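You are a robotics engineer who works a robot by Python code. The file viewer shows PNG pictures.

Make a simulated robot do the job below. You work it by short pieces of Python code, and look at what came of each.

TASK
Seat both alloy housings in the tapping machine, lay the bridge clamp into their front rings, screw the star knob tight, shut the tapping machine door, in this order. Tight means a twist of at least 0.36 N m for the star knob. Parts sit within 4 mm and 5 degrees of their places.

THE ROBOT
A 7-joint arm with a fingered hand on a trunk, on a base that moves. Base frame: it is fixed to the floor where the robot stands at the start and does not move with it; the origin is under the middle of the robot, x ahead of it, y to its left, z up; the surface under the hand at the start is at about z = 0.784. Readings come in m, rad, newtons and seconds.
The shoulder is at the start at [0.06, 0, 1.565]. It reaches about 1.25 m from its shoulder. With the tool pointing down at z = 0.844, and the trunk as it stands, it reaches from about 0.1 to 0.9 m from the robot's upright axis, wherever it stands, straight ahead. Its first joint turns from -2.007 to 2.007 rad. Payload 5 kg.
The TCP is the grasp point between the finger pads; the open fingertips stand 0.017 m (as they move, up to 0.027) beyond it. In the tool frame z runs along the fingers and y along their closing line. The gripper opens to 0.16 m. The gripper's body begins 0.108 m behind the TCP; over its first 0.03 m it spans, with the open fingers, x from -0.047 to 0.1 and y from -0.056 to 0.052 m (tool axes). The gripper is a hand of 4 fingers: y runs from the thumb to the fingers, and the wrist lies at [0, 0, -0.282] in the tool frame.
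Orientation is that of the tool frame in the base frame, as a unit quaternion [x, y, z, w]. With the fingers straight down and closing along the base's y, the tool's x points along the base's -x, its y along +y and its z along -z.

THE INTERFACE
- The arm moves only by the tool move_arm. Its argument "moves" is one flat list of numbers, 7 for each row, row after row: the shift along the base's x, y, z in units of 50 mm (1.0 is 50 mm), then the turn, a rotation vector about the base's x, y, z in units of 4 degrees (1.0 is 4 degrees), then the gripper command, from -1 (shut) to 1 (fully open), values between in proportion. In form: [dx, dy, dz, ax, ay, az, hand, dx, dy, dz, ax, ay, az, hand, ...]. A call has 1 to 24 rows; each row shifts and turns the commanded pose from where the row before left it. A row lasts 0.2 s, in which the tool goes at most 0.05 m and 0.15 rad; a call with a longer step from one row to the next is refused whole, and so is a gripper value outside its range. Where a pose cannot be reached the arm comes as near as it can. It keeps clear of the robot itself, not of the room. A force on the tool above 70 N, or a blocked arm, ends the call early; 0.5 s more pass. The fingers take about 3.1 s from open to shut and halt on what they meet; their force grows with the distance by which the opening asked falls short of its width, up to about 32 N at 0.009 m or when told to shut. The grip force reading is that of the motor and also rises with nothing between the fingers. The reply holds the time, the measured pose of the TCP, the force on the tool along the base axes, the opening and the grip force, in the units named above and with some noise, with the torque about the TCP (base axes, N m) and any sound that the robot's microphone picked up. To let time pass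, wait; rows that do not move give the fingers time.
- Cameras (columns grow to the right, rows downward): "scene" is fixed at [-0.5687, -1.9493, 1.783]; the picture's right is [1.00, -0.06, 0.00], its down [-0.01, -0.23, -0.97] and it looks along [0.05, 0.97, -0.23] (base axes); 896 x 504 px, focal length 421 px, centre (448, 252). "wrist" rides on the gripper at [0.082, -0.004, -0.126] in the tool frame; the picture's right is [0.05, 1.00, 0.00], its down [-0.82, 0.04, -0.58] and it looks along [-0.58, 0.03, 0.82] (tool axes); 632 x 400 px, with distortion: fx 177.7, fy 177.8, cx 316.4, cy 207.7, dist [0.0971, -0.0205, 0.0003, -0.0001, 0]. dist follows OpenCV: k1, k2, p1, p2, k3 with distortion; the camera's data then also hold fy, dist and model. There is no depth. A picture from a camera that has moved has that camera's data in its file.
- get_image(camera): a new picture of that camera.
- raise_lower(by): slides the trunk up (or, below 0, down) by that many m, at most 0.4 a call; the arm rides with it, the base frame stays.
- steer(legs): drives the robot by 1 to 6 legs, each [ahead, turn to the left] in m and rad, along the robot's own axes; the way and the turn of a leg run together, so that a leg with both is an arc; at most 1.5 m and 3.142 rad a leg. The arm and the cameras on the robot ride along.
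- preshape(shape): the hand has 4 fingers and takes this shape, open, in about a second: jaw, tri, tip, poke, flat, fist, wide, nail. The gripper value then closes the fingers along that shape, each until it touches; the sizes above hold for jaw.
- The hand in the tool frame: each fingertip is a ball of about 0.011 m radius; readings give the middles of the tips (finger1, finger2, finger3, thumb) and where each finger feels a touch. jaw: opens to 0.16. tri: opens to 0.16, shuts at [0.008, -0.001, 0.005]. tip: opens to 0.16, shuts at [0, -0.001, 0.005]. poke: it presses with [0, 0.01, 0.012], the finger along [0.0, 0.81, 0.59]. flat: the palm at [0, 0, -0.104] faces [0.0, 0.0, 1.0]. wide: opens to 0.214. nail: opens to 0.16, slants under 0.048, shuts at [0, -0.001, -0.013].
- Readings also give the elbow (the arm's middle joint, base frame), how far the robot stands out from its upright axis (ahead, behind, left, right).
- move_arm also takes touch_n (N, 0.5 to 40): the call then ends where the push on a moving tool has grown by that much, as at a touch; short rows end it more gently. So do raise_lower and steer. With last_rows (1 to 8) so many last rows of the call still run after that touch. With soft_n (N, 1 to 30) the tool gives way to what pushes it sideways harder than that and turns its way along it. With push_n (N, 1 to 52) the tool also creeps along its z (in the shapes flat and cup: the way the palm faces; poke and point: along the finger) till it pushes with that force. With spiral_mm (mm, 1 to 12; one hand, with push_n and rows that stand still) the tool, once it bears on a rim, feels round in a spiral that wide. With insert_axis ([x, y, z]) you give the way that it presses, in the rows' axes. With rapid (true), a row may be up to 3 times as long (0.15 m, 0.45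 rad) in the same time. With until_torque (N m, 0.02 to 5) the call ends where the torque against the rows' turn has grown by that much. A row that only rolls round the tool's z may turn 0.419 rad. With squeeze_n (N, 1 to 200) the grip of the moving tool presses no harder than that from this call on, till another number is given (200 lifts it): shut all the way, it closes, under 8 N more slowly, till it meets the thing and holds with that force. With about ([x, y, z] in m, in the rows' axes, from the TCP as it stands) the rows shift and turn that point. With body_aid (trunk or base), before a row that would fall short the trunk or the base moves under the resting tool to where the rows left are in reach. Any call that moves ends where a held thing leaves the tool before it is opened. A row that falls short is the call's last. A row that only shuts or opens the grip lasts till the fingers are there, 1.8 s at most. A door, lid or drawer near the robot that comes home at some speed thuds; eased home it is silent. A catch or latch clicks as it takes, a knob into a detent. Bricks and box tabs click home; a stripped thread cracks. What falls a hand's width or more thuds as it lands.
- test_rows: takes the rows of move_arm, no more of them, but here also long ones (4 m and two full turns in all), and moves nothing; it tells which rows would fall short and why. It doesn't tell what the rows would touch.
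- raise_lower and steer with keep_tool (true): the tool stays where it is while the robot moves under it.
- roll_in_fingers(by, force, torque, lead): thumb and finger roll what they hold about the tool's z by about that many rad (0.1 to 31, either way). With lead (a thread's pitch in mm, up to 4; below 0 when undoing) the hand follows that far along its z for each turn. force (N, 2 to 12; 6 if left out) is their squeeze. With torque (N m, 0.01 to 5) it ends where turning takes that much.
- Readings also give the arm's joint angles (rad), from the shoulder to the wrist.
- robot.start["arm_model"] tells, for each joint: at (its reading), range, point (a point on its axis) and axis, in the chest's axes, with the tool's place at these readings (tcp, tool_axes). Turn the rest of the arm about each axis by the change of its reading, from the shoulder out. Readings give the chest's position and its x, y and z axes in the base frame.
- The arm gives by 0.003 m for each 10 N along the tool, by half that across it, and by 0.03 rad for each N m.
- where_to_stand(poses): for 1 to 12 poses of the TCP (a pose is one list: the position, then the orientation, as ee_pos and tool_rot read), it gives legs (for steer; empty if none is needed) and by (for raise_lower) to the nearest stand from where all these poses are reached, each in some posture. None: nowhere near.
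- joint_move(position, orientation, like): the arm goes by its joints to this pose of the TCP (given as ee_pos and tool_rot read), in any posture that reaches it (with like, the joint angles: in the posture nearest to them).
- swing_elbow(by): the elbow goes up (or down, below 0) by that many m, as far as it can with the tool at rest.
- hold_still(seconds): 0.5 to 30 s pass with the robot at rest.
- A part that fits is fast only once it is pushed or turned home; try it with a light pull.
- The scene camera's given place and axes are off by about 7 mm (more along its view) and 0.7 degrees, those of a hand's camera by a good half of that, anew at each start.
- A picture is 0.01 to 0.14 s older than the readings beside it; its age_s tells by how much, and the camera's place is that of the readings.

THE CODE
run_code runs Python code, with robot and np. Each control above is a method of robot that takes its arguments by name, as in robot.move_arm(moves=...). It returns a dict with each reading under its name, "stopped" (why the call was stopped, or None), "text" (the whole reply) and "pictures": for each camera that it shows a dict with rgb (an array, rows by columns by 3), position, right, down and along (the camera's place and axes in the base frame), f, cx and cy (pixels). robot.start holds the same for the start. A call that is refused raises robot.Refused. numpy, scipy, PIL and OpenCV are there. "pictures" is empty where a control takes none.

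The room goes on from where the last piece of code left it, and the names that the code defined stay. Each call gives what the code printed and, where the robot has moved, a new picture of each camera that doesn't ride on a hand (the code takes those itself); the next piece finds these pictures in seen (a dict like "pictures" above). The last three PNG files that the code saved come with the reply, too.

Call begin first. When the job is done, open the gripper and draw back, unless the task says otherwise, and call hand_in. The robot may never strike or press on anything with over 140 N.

Request:
begin()

```text
The code runs in /workdir/runs/start0.
clock: 0.0
ee_pos: [0.5538, -0.25, 1.8567]
tool_rot: [0.0, 1.0, 0.001, 0.001]
ft_force: [0.3, -0.7, -0.3]
moment: [0.01, 0.0, -0.01]
opening: 0.16
gripper_force: 0.0
shape: jaw
fingertips: [[0.0293, 0.0907, 0.007], [0.0004, 0.09, 0.0066], [-0.0296, 0.0905, 0.0071], [0.0005, -0.0928, 0.0046]]
joint angles: [-0.112, 0.133, -0.67, 1.379, 0.082, 1.658, -2.119]
elbow: [0.1623, -0.0177, 2.0556]
trunk travel left (down, up): [-0.92, 0.07]
robot x, y, heading: [0.002, -0.0011, 0.002]
stands out: [0.607, 0.31, 0.35, 0.357]
chest position: [-0.0004, -0.0004, 1.5656]
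chest axes: [[1.0, 0.0, 0.0], [0.0, 1.0, 0.0], [0.0, 0.0, 1.0]]
at 0 s; pictures: scene
```

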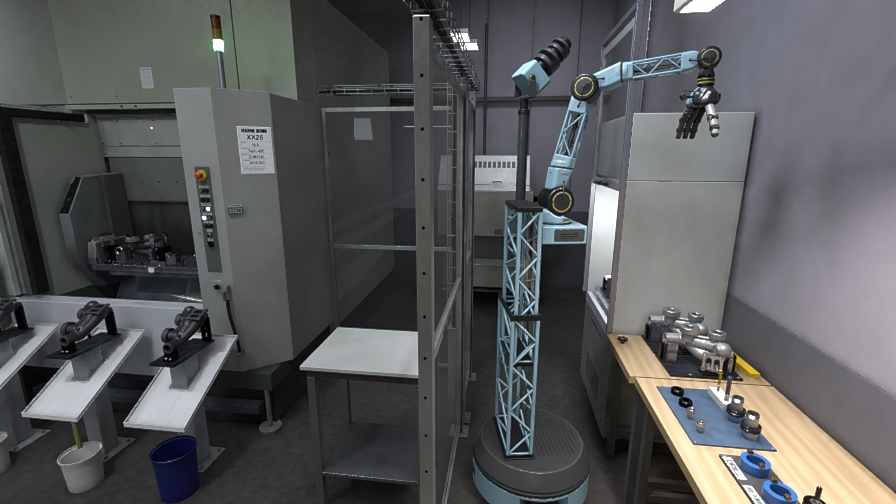

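```python
from PIL import Image
import cv2
print(robot.start.keys())
print(robot.start['arm_model'])
r=robot.get_image(camera='wrist')
print(r.keys()); p=r['pictures']['wrist']
print({k:v for k,v in p.items() if k!='rgb'})
Image.fromarray(p['rgb']).resize((1264,800),Image.LANCZOS).save('w.png')
s=robot.start['pictures']['scene']
Image.fromarray(s['rgb'][270:504,560:896]).resize((1344,936),Image.LANCZOS).save('s.png')
```

```text
dict_keys(['stopped', 'text', 'clock', 'ee_pos', 'tool_rot', 'ft_force', 'moment', 'opening', 'gripper_force', 'shape', 'fingertips', 'joint angles', 'elbow', 'trunk travel left (down, up)', 'robot x, y, heading', 'stands out', 'chest position', 'chest axes', 'pictures', 'arm_model'])
{'at': [-0.11188, 0.13265, -0.67038, 1.37933, 0.08255, 1.65771, -2.11831], 'range': [[-1.95477, 1.95477], [-0.31416, 2.70526], [-2.56563, 2.56563], [0.03491, 2.56563], [-2.86234, 2.86234], [-2.00713, 2.00713], [-3.00197, 3.00197]], 'point': [[0.0599, -0.0001, -0.0999], [0.0599, -0.0001, 0.0001], [0.0796, 0.0021, 0.1485], [0.1619, -0.0157, 0.4904], [0.286, -0.0871, 0.5461], [0.5526, -0.2495, 0.5733], [0.5526, -0.2495, 0.5033]], 'axis': [[0.0, 0.0, -1.0], [-0.1116, 0.9938, 0.0], [0.1314, 0.0147, 0.9912], [0.5246, 0.8474, -0.0821], [0.8508, -0.5183, 0.0868], [0.5203, 0.854, 0.0], [0.0, 0.0, -1.0]], 'slides': [False, False, False, False, False, False, False], 'tcp': [0.5526, -0.2495, 0.2916], 'tool_axes': [[-1.0, -0.0003, 0.0], [-0.0003, 1.0, 0.0], [0.0, 0.0, -1.0]]}
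dict_keys(['stopped', 'text', 'taken', 'pictures'])
{'position': array([ 0.4708, -0.2536,  1.9832]), 'right': array([-5.080e-02,  9.987e-01,  6.000e-04]), 'down': array([0.8158, 0.0411, 0.5768]), 'along': array([ 0.576 ,  0.0297, -0.8169]), 'f': 177.7, 'cx': 316.4, 'cy': 207.7, 'fy': 177.8, 'dist': array([ 0.0971, -0.0205,  0.0003, -0.0001,  0.    ]), 'model': 'radial', 'age_s': 0.044}
at 0 s; pictures: w.png, s.png
```

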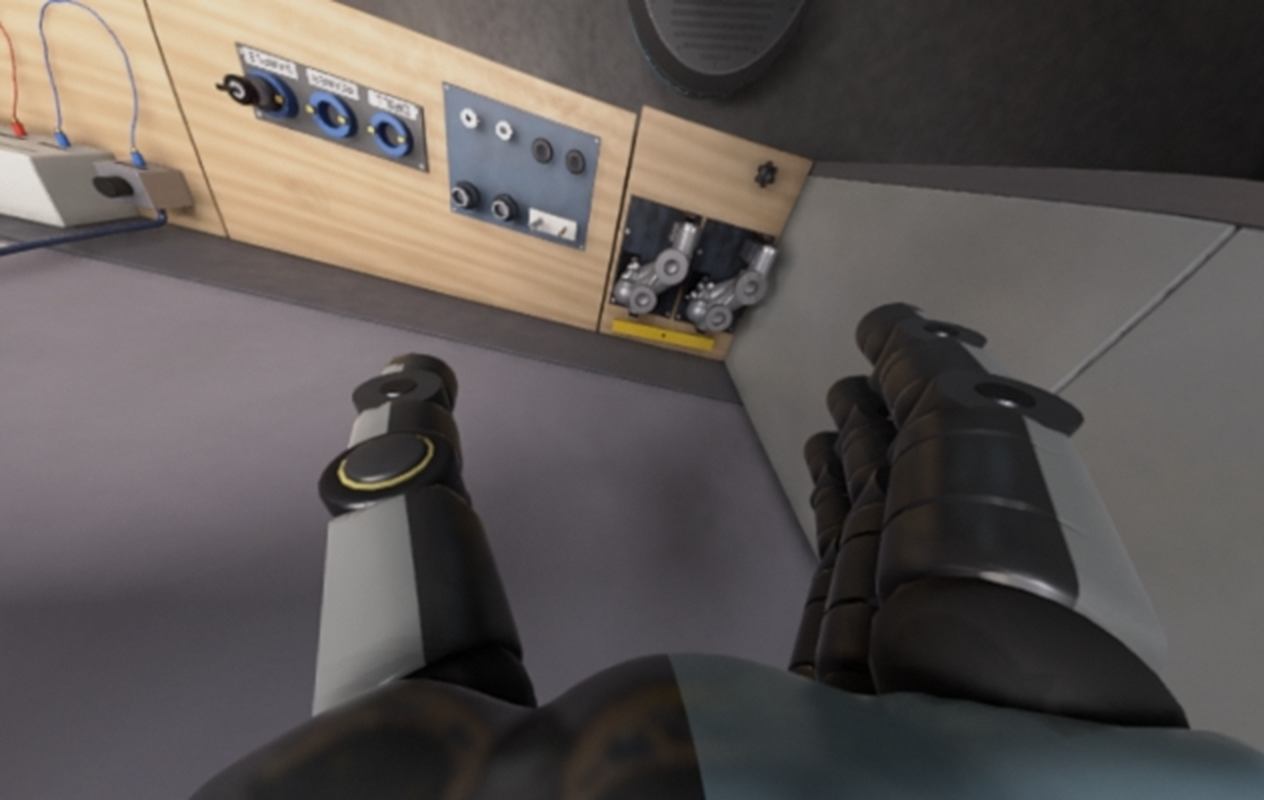

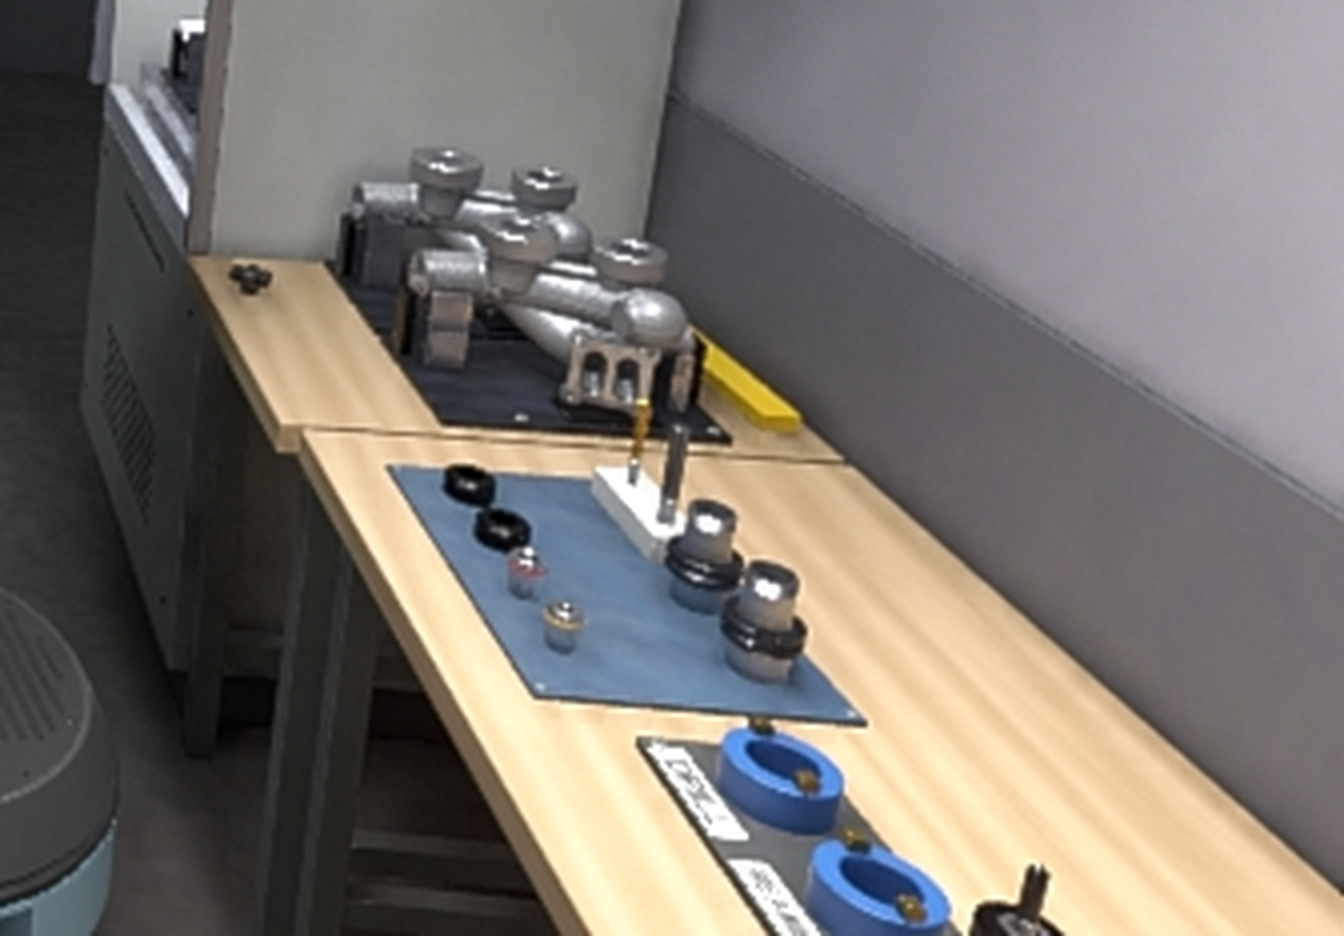

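```python
from scipy.spatial.transform import Rotation as Rot
import pickle, time
np.set_printoptions(precision=4,suppress=True,linewidth=150)
PICS={}
def ray(p,u,v):
    if 'dist' in p:
        K=np.array([[p['f'],0,p['cx']],[0,p['fy'],p['cy']],[0,0,1.]])
        xy=cv2.undistortPointsIter(np.array([[[u,v]]],float),K,np.array(p['dist']),None,None,(cv2.TERM_CRITERIA_COUNT|cv2.TERM_CRITERIA_EPS,100,1e-9))[0,0]
    else: xy=[(u-p['cx'])/p['f'],(v-p['cy'])/p['f']]
    d=xy[0]*np.array(p['right'])+xy[1]*np.array(p['down'])+np.array(p['along'])
    return np.array(p['position']),d/np.linalg.norm(d)
def onz(p,u,v,z):
    o,d=ray(p,u,v); return o+d*(z-o[2])/d[2]
def onpl(p,u,v,ax,c):
    o,d=ray(p,u,v); return o+d*(c-o[ax])/d[ax]
def proj(p,P):
    P=np.atleast_2d(np.array(P,float))-p['position']
    z=P@p['along']; x=P@p['right']/z; y=P@p['down']/z
    if 'dist' in p:
        k1,k2,p1,p2,k3=p['dist']; r2=x*x+y*y; g=1+k1*r2+k2*r2**2+k3*r2**3
        x,y=x*g+2*p1*x*y+p2*(r2+2*x*x),y*g+p1*(r2+2*y*y)+2*p2*x*y
    return np.stack([p['f']*x+p['cx'],p.get('fy',p['f'])*y+p['cy']],-1)
def tri(*obs):
    A=np.zeros((3,3));b=np.zeros(3);R=[]
    for p,u,v in obs:
        o,d=ray(p,u,v);M=np.eye(3)-np.outer(d,d);A+=M;b+=M@o;R.append((o,M))
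    X=np.linalg.solve(A,b)
    return X,np.array([np.linalg.norm(M@(X-o)) for o,M in R])
def snap(name,cam='wrist',save=True,sc=2):
    p=robot.get_image(camera=cam)['pictures'][cam]; PICS[name]=p
    if save:
        h,w=p['rgb'].shape[:2]
        Image.fromarray(p['rgb']).resize((w*sc,h*sc),Image.LANCZOS).save(name+'.png')
    return p
def crop(p,box,sc,fn,grid=True,gain=1.0):
    x0,y0,x1,y1=box
    im=p['rgb'][y0:y1,x0:x1]
    if gain!=1: im=(255*(im/255.)**(1/gain)).astype(np.uint8)
    im=cv2.resize(im,None,fx=sc,fy=sc,interpolation=cv2.INTER_CUBIC).copy()
    if grid:
        st=10 if sc>=5 else 20
        for x in range((x0//st+1)*st,x1,st):
            X=int((x-x0+.5)*sc); cv2.line(im,(X,0),(X,8),(255,255,0),1); cv2.putText(im,str(x),(X-12,20),0,0.38,(255,255,0),1)
        for y in range((y0//st+1)*st,y1,st):
            Y=int((y-y0+.5)*sc); cv2.line(im,(0,Y),(8,Y),(255,255,0),1); cv2.putText(im,str(y),(10,Y+4),0,0.38,(255,255,0),1)
    Image.fromarray(im).save(fn)
PICS['w0']=p; PICS['s0']=s
for n,uv in dict(knob=(383,87),clamp=(332,167.5),clampL=(307,163),clampR=(357,172),benchcorner=(322,53),benchcorner2=(406,80),wallc=(362,181)).items():
    print(n,onz(p,*uv,0.784))
print(tri((p,383,87),(s,622.5,339.5)))
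print(onz(s,622.5,339.5,.79))
crop(s,(540,0,800,400),3,'s.png')
```

```text
knob [0.4996 0.1096 0.784 ]
clamp [ 0.9625 -0.1172  0.784 ]
clampL [ 0.9385 -0.2949  0.784 ]
clampR [0.9883 0.0653 0.784 ]
benchcorner [ 0.38   -0.2298  0.784 ]
benchcorner2 [0.468 0.221 0.784]
wallc [1.0574 0.1154 0.784 ]
(array([0.499 , 0.1103, 0.783 ]), array([0.0007, 0.0007]))
[0.4911 0.0963 0.79  ]
at 0 s; pictures: s.png
```

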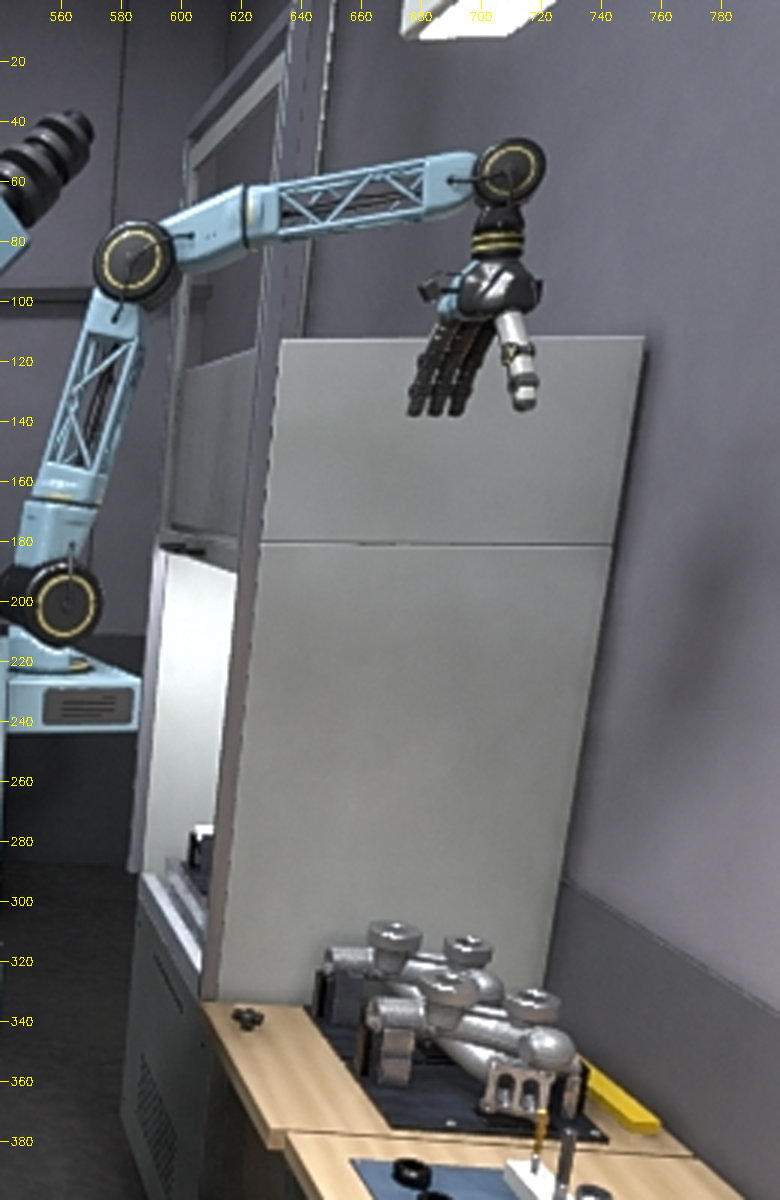

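```python
ST={'r':robot.start,'g':1.0}
def upd(r):
    ST['r']=r; return r
def pose():
    r=ST['r']; return np.array(r['ee_pos']),Rot.from_quat(r['tool_rot'])
def brief(r=None):
    r=r or ST['r']
    print('t',r['clock'],'pos',r['ee_pos'],'q',r['tool_rot'],'F',r['ft_force'],'M',r['moment'],'op',r['opening'],'gf',r['gripper_force'],'stopped',r['stopped'])
    print('   J',r['joint angles'],'elbow',r['elbow'],'base',r['robot x, y, heading'],'trunk',r['trunk travel left (down, up)'])
def mkrows(dp,rv,g,step=0.04,ast=0.12,nmin=1):
    n=int(max(nmin,np.ceil(np.linalg.norm(dp)/step),np.ceil(np.linalg.norm(rv)/ast)))
    return [list(np.array(dp)/n/0.05)+list(np.degrees(np.array(rv)/n)/4)+[g] for _ in range(n)]
def flat(rows): return [float(x) for r in rows for x in r]
def run(rows,**kw):
    for i in range(0,len(rows),24):
        r=upd(robot.move_arm(moves=flat(rows[i:i+24]),**kw))
        for k,pp in r.get('pictures',{}).items(): PICS['last_'+k]=pp
        if r['stopped']: print('STOPPED:',r['stopped']); break
    return r
def delta(P,R):
    p0,R0=pose()
    dp=np.zeros(3) if P is None else np.array(P)-p0
    rv=np.zeros(3) if R is None else (R*R0.inv()).as_rotvec()
    return dp,rv
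def goto(P=None,R=None,g=None,step=0.04,ast=0.12,**kw):
    if g is not None: ST['g']=g
    dp,rv=delta(P,R)
    return run(mkrows(dp,rv,ST['g'],step,ast),**kw)
def rel(dp=(0,0,0),rv=(0,0,0),g=None,step=0.04,ast=0.12,nmin=1,**kw):
    if g is not None: ST['g']=g
    return run(mkrows(dp,rv,ST['g'],step,ast,nmin),**kw)
def test(P=None,R=None):
    dp,rv=delta(P,R)
    rows=mkrows(dp,rv,ST['g'],max(0.04,np.linalg.norm(dp)/20),max(0.12,np.linalg.norm(rv)/20))
    r=robot.test_rows(moves=flat(rows)); print(r['text']); return r
RD=Rot.from_quat([0,1,0,0])
def Rz(d): return Rot.from_euler('z',d,degrees=True)
def Ry(d): return Rot.from_euler('y',d,degrees=True)
def Rx(d): return Rot.from_euler('x',d,degrees=True)
print(onz(s,465,432,0),onz(s,472,378,0),onz(s,583,372,0),onz(s,606,468,0))
test([0.6,-0.15,1.2],Rz(-11)*RD)
```

```text
[-0.3248  0.4322  0.    ] [-0.2047  1.0967  0.    ] [0.7243 1.1396 0.    ] [0.4586 0.0678 0.    ]
every row is in reach
fingertips at the last pose, as now bent (base frame): [[0.586, -0.055, 1.193], [0.616, -0.061, 1.193], [0.645, -0.067, 1.193], [0.581, -0.239, 1.197]]
at 0 s; pictures: scene
```

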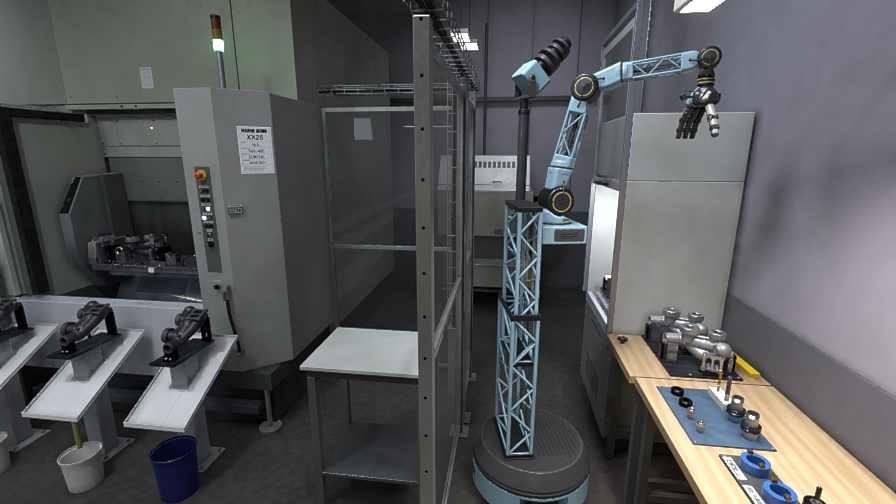

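```python
goto([0.58,-0.15,1.2],Rz(-11)*RD); brief()
p=snap('a1')
```

```text
t 4.2 pos [0.5781, -0.1487, 1.2003] q [0.097, 0.995, -0.001, -0.003] F [-0.2, 0.7, 0.3] M [0.01, 0.0, -0.01] op 0.16 gf 0.0 stopped None
   J [0.044, 0.75, -0.279, 2.115, 0.565, 0.353, -2.166] elbow [0.4305, -0.0262, 1.9057] base [0.0019, -0.0011, 0.002] trunk [-0.92, 0.07]
at 4 s; pictures: scene, a1.png
```

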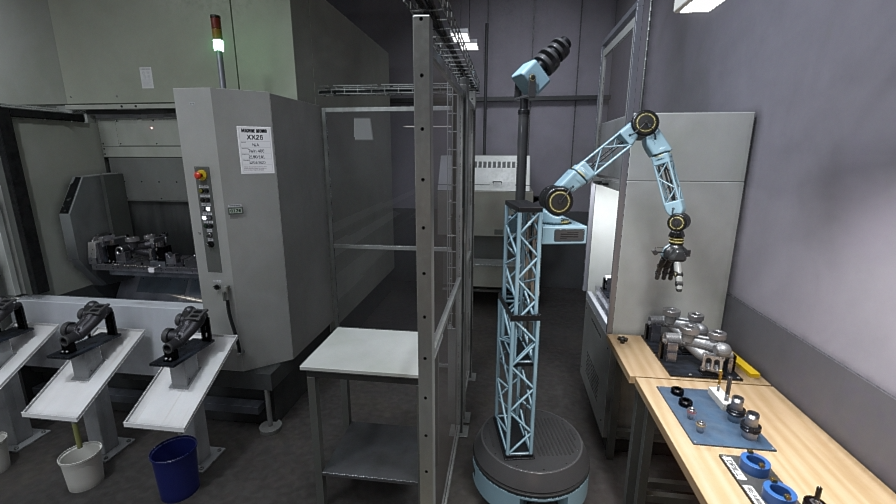

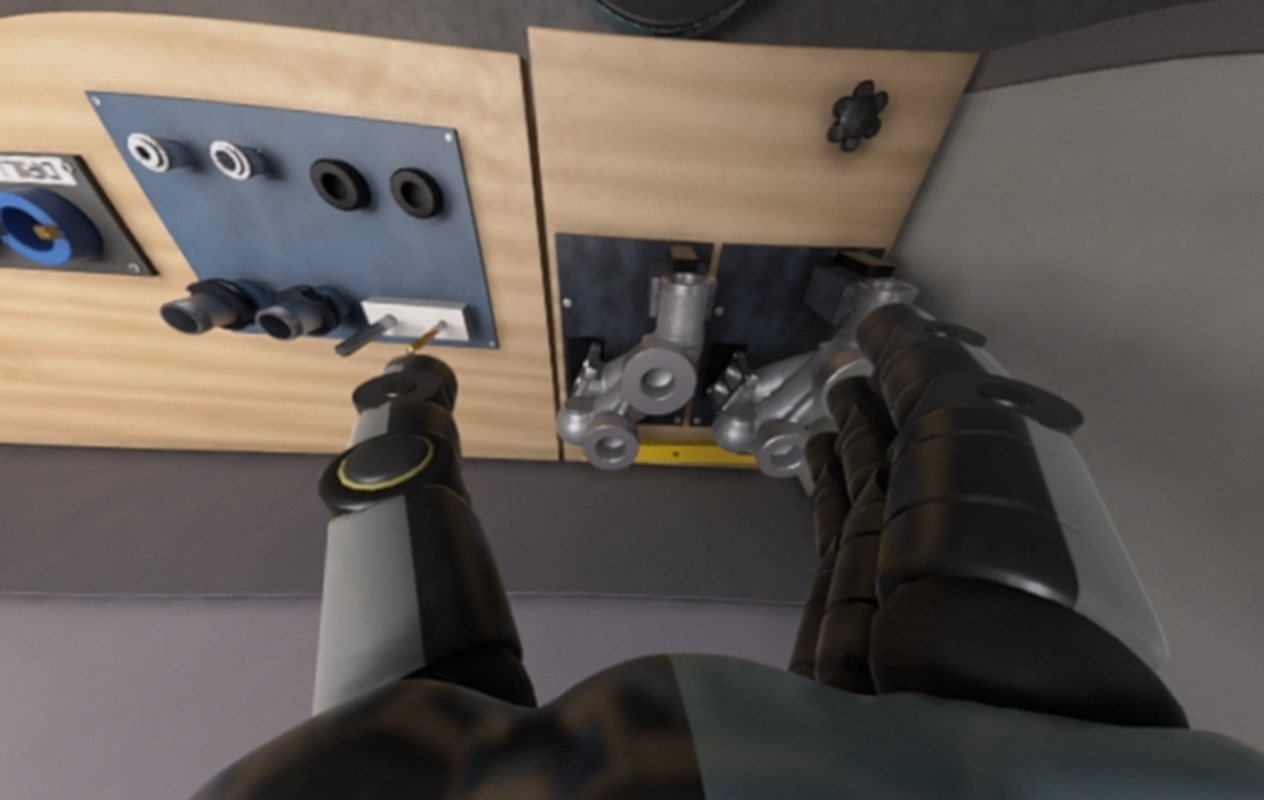

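```python
goto([0.78,-0.15,1.16],Rz(-11)*RD); brief()
p=snap('a2')
goto([0.80,-0.03,1.16],Rz(-11)*RD); brief()
p=snap('a3')
```

```text
t 5.8 pos [0.7819, -0.1492, 1.1598] q [0.097, 0.995, 0.0, -0.003] F [0.2, -0.3, 0.3] M [0.01, 0.02, 0.02] op 0.16 gf 0.0 stopped None
   J [-0.047, 1.042, -0.375, 1.543, 0.536, 0.665, -1.965] elbow [0.5109, 0.0067, 1.784] base [0.002, -0.0011, 0.002] trunk [-0.92, 0.07]
t 7.1 pos [0.8011, -0.031, 1.1603] q [0.093, 0.996, -0.001, 0.003] F [0.1, 0.3, 0.0] M [0.0, 0.01, 0.01] op 0.16 gf 0.2 stopped None
   J [-0.222, 1.04, -0.391, 1.546, 0.562, 0.658, -1.826] elbow [0.5051, 0.0845, 1.7819] base [0.002, -0.0011, 0.002] trunk [-0.92, 0.07]
at 7 s; pictures: scene, a2.png, a3.png
```

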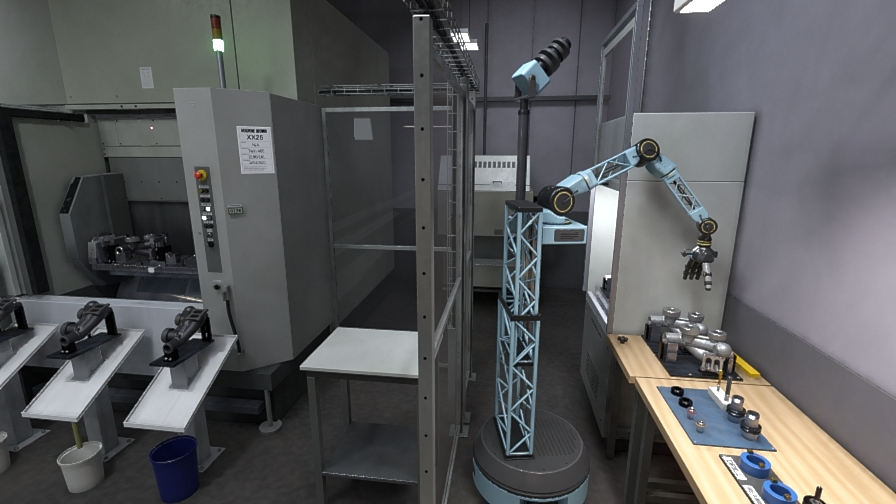

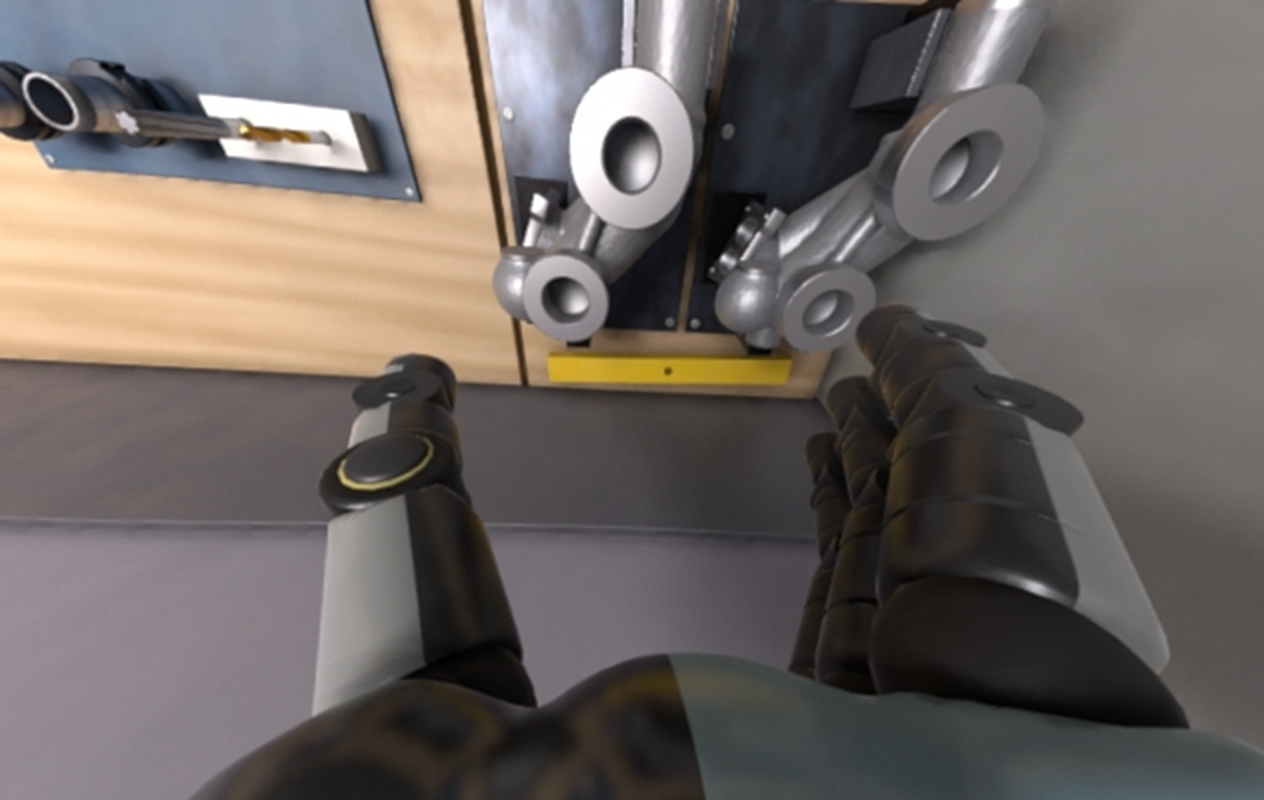

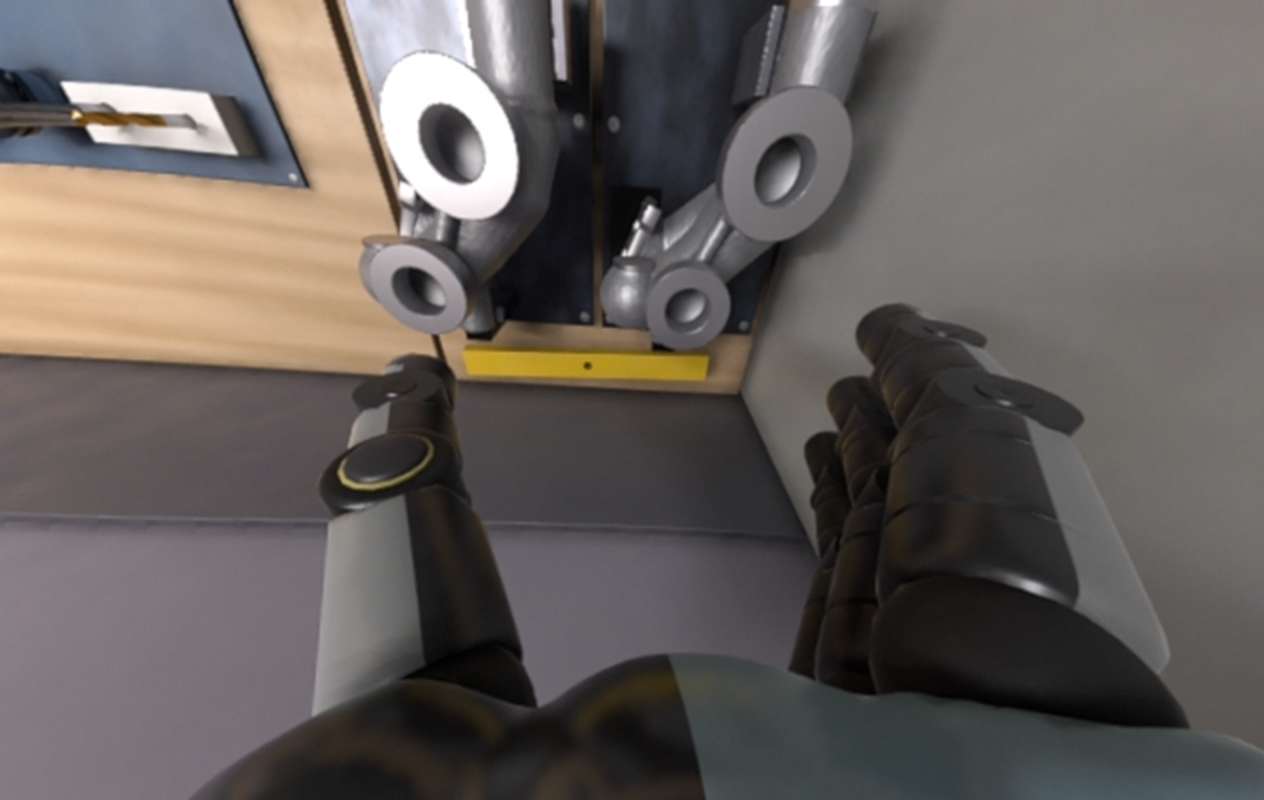

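```python
goto([0.70,-0.03,1.16],Rz(-11)*RD); p=snap('a4')
goto([0.68,-0.20,1.16],Rz(-11)*RD); p=snap('a5')
a2,a3=PICS['a2'],PICS['a3']
for n,o in dict(clamphole=((a2,334-.25,185.5-.25),(a3,293.7-.25,183-.25)),
   r1f=((a2,316-.25,75-.25),(a3,225-.25,69-.25)),r1b=((a2,283-.25,148.5-.25),(a3,209-.25,143-.25)),
   r2f=((a2,483-.25,82-.25),(a3,393-.25,83-.25)),r2b=((a2,414-.25,154-.25),(a3,344-.25,153-.25))).items():
    print(n,tri(*o))
```

```text
clamphole (array([ 0.9597, -0.1234,  0.8045]), array([0.0006, 0.0006]))
r1f (array([ 0.6975, -0.1398,  0.9769]), array([0.0003, 0.0003]))
r1b (array([ 0.7848, -0.2097,  0.9751]), array([0.0011, 0.0011]))
r2f (array([0.7424, 0.084 , 0.9728]), array([0.0008, 0.0008]))
r2b (array([0.8299, 0.0136, 0.9708]), array([0.0006, 0.0006]))
at 9 s; pictures: scene, a4.png, a5.png
```

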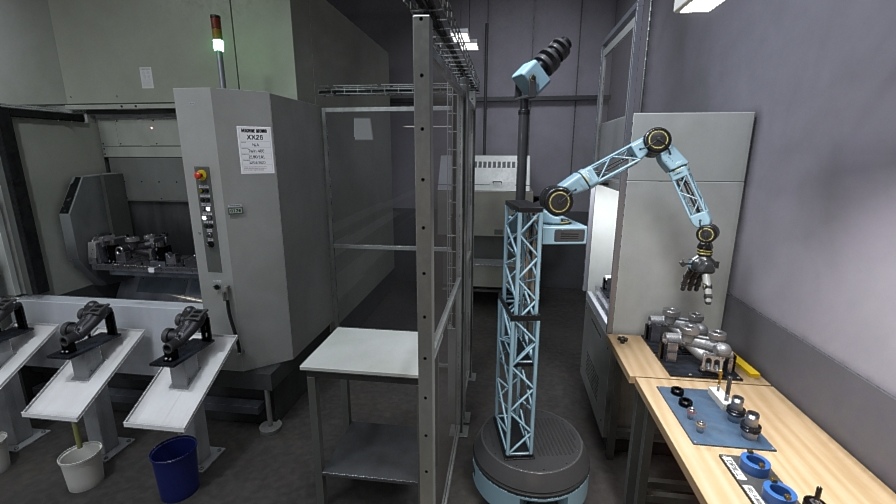

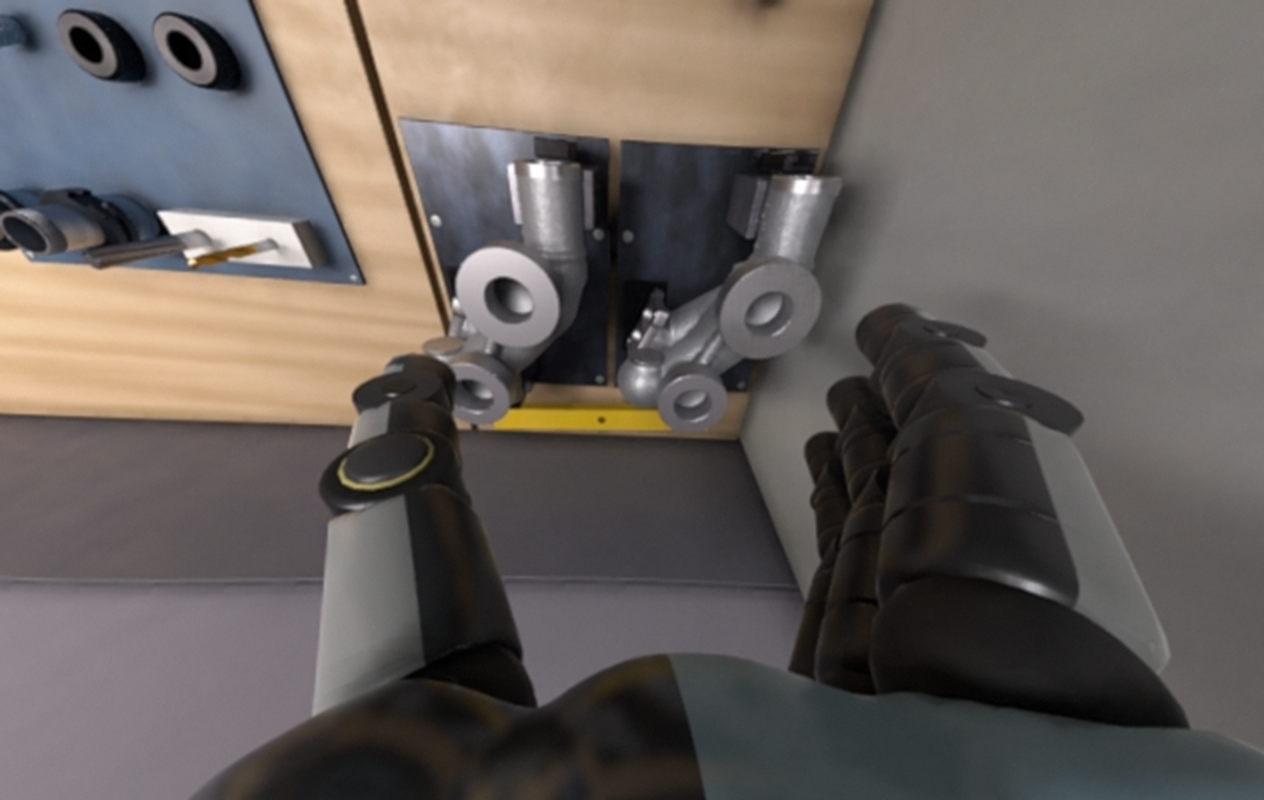

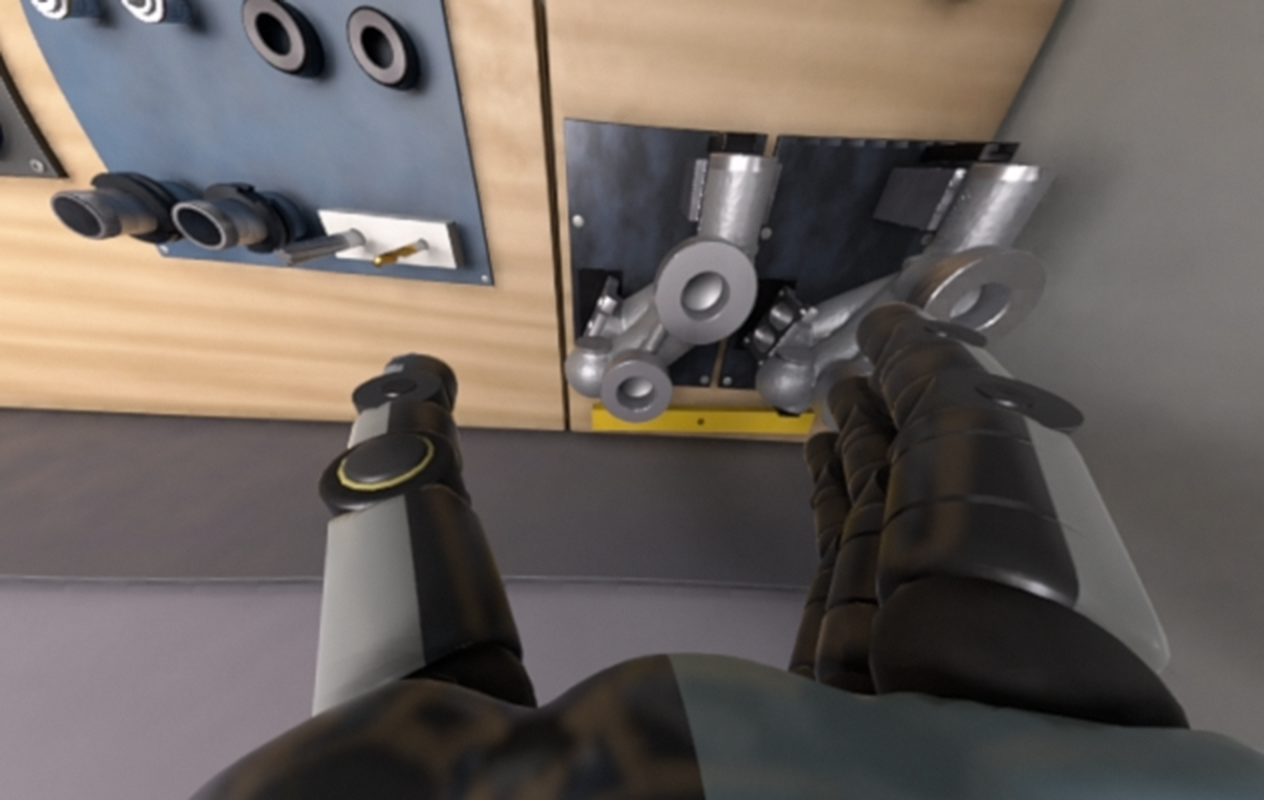

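```python
TH=-11.3
RR=Rz(TH)
def W(u,v,z): return RR.apply([u,v,z])
def toW(P): return RR.inv().apply(np.array(P,float))
def RT(yaw=0,pitch=0,roll=0):
    # pitch>0: fingers tilt forward (toward +u at yaw 0)
    return RR*Rz(yaw)*Ry(-pitch)*Rx(roll)*RD
def brief(r=None):
    r=r or ST['r']
    P=toW(r['ee_pos']); E=(RR.inv()*Rot.from_quat(r['tool_rot'])*RD.inv()).as_euler('ZYX',degrees=True)
    b=r['robot x, y, heading']
    print('t',r['clock'],'uvz',P,'ypr',np.round(E*[1,-1,1],2),'F',np.round(toW(r['ft_force']),1),'M',np.round(toW(r['moment']),2),'op',r['opening'],'gf',r['gripper_force'],'stop',r['stopped'])
    print('   J',r['joint angles'],'elbow',toW(r['elbow']),'base',toW([b[0],b[1],0])[:2],round(np.degrees(b[2])-TH,2),'chest z',r['chest position'][2])
goto(W(0.55,-0.1,1.35),RT()); brief()
goto(W(0.42,-0.05,1.38),RT()); brief()
print(ST['r']['stands out'])
```

```text
t 11.8 uvz [ 0.5507 -0.099   1.3491] ypr [-0.18  0.22  0.14] F [-0.5  0.1  0.4] M [-0.02  0.01 -0.01] op 0.16 gf 0.1 stop None
   J [-0.009, 0.445, -0.497, 2.217, 0.401, 0.562, -2.161] elbow [0.3046 0.0433 1.9983] base [ 0.0022 -0.0007] 11.41 chest z 1.5655
t 13.2 uvz [ 0.4205 -0.0488  1.3804] ypr [-0.29  0.15 -0.33] F [-0.3 -1.1 -0.7] M [0.03 0.03 0.02] op 0.16 gf 0.0 stop None
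   J [-0.195, 0.175, -0.59, 2.52, 0.197, 0.478, -1.932] elbow [0.1785 0.0345 2.0489] base [ 0.0023 -0.0007] 11.41 chest z 1.5643
[0.471, 0.31, 0.35, 0.35]
at 13 s; pictures: scene
```

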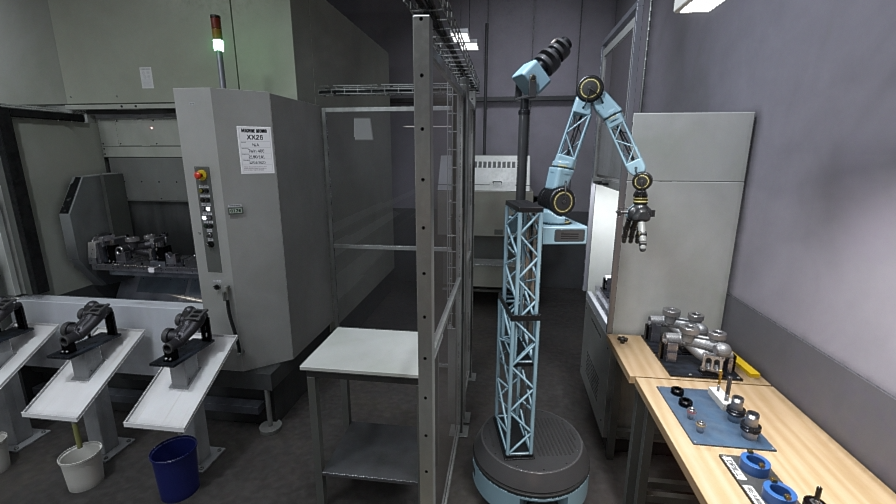

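```python
goto(W(0.37,0.0,1.47),RT()); brief()
print(ST['r']['stands out'])
p=snap('b1')
a1=PICS['a1']
for uv in [(489.5,26.5),(264,13.5),(259,27)]: print(toW(onz(a1,*uv,0.784)))
```

```text
t 14.4 uvz [ 0.3722 -0.0001  1.4693] ypr [ 0.39 -0.45 -0.16] F [ 0.2  0.2 -0.4] M [0.02 0.06 0.04] op 0.16 gf 0.0 stop None
   J [-0.337, -0.166, -0.531, 2.552, -0.126, 0.744, -1.473] elbow [ 0.0308 -0.0315  2.0637] base [ 0.0023 -0.0007] 11.41 chest z 1.5644
[0.425, 0.31, 0.35, 0.35]
[0.4212 0.3115 0.784 ]
[ 0.4224 -0.1499  0.784 ]
[ 0.4417 -0.1628  0.784 ]
at 14 s; pictures: scene, b1.png
```

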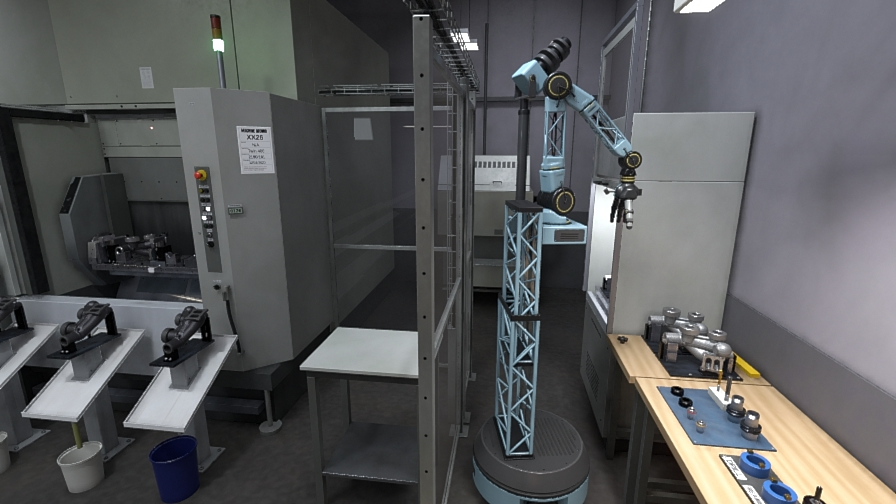

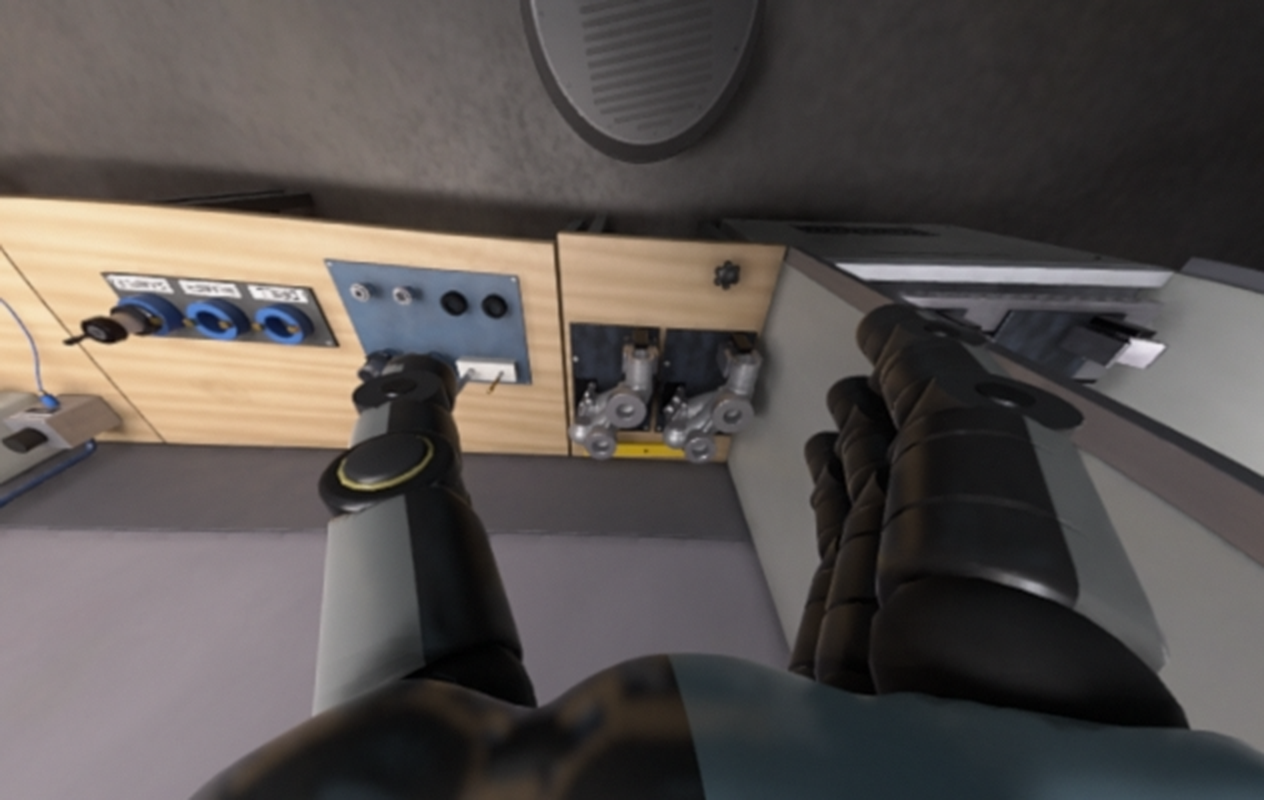

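```python
r=upd(robot.steer(legs=[[0,np.radians(90-11.41)]])); brief(); print(r['text'])
p=snap('b2')
```

```text
t 18.2 uvz [0.0731 0.3625 1.4695] ypr [78.87 -0.48 -0.09] F [ 0.  -0.2 -0.3] M [ 0.03 -0.05 -0.01] op 0.16 gf 0.1 stop None
   J [-0.337, -0.164, -0.529, 2.55, -0.122, 0.745, -1.473] elbow [0.0359 0.0256 2.0637] base [-0.0002 -0.0015] 89.91 chest z 1.5646
clock: 18.2
ee_pos: [0.1427, 0.3412, 1.4695]
tool_rot: [-0.556, 0.831, -0.003, -0.003]
ft_force: [0.0, -0.2, -0.3]
moment: [0.02, -0.05, -0.01]
opening: 0.16
gripper_force: 0.1
shape: jaw
fingertips: [[0.0298, 0.0898, 0.0057], [0.0001, 0.091, 0.0059], [-0.0299, 0.0909, 0.0068], [0.0005, -0.0928, 0.0046]]
joint angles: [-0.337, -0.164, -0.529, 2.55, -0.122, 0.745, -1.473]
elbow: [0.0402, 0.0181, 2.0637]
trunk travel left (down, up): [-0.92, 0.07]
robot x, y, heading: [-0.0005, -0.0014, 1.372]
stands out: [0.423, 0.31, 0.35, 0.35]
chest position: [0.0002, 0.0001, 1.5646]
chest axes: [[0.1966, 0.9805, 0.0], [-0.9805, 0.1966, -0.0001], [-0.0001, 0.0, 1.0]]
at 18 s; pictures: scene, b2.png
```

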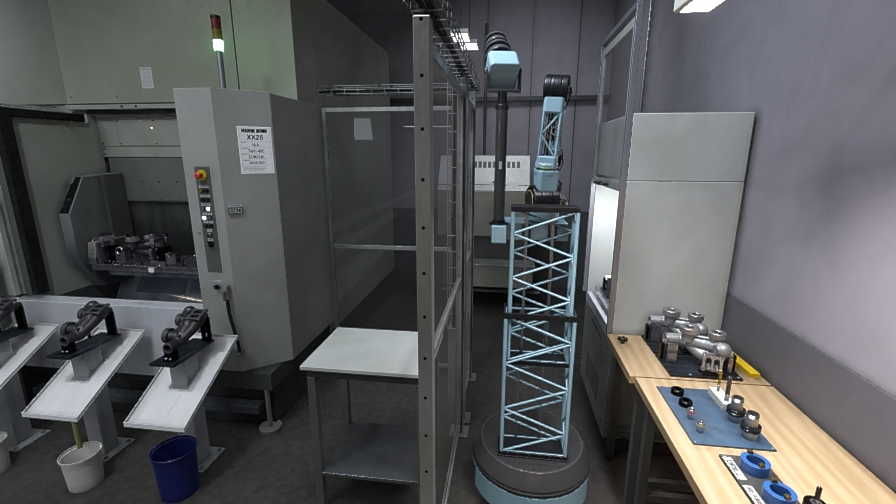

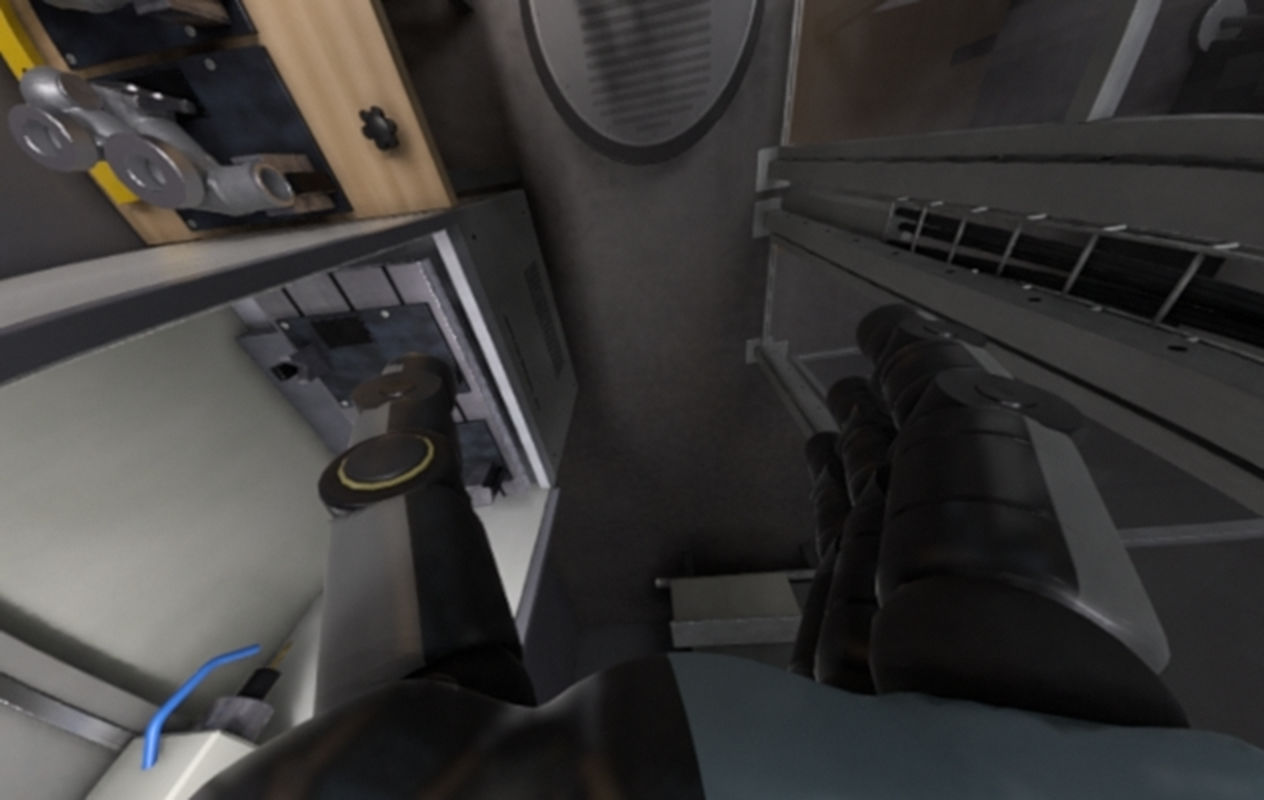

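```python
goto(W(0.12,0.55,1.35),RT(40)); brief()
goto(W(0.2,0.72,1.3),RT(0,20)); brief()
p=snap('c1')
goto(W(0.22,0.72,1.35),RT(0,60)); brief()
p=snap('c2')
```

```text
t 20.6 uvz [0.1186 0.5513 1.3496] ypr [40.12 -0.14 -0.08] F [-0.1 -0.4 -0.3] M [ 0.04 -0.02 -0.02] op 0.16 gf 0.0 stop None
   J [-0.213, 0.452, -0.524, 2.208, 0.415, 0.576, -1.323] elbow [-0.0297  0.3126  1.9966] base [-0.0002 -0.0014] 89.91 chest z 1.5651
t 22.5 uvz [0.2002 0.7211 1.2994] ypr [ 0.01 20.26 -0.08] F [-0.1  0.3  0. ] M [ 0.    0.03 -0.01] op 0.16 gf 0.0 stop None
   J [-0.435, 0.923, -0.834, 1.785, 0.489, 0.635, -0.534] elbow [-0.1463  0.4496  1.8394] base [-0.0002 -0.0015] 89.91 chest z 1.5645
STOPPED: stopped in row 6: the arm was blocked; the commanded pose is now the measured one
t 24.4 uvz [0.2207 0.7203 1.345 ] ypr [ 0.2  56.22  0.07] F [ 0.2 -0.8 -0.3] M [ 0.04 -0.03 -0.01] op 0.16 gf 0.2 stop stopped in row 6: the arm was blocked; the commanded pose is now the measured one
   J [-0.822, 1.339, -1.227, 1.808, 0.332, 0.606, -0.173] elbow [-0.3303  0.4233  1.6674] base [-0.0002 -0.0014] 89.85 chest z 1.5647
at 24 s; pictures: scene, c1.png, c2.png
```

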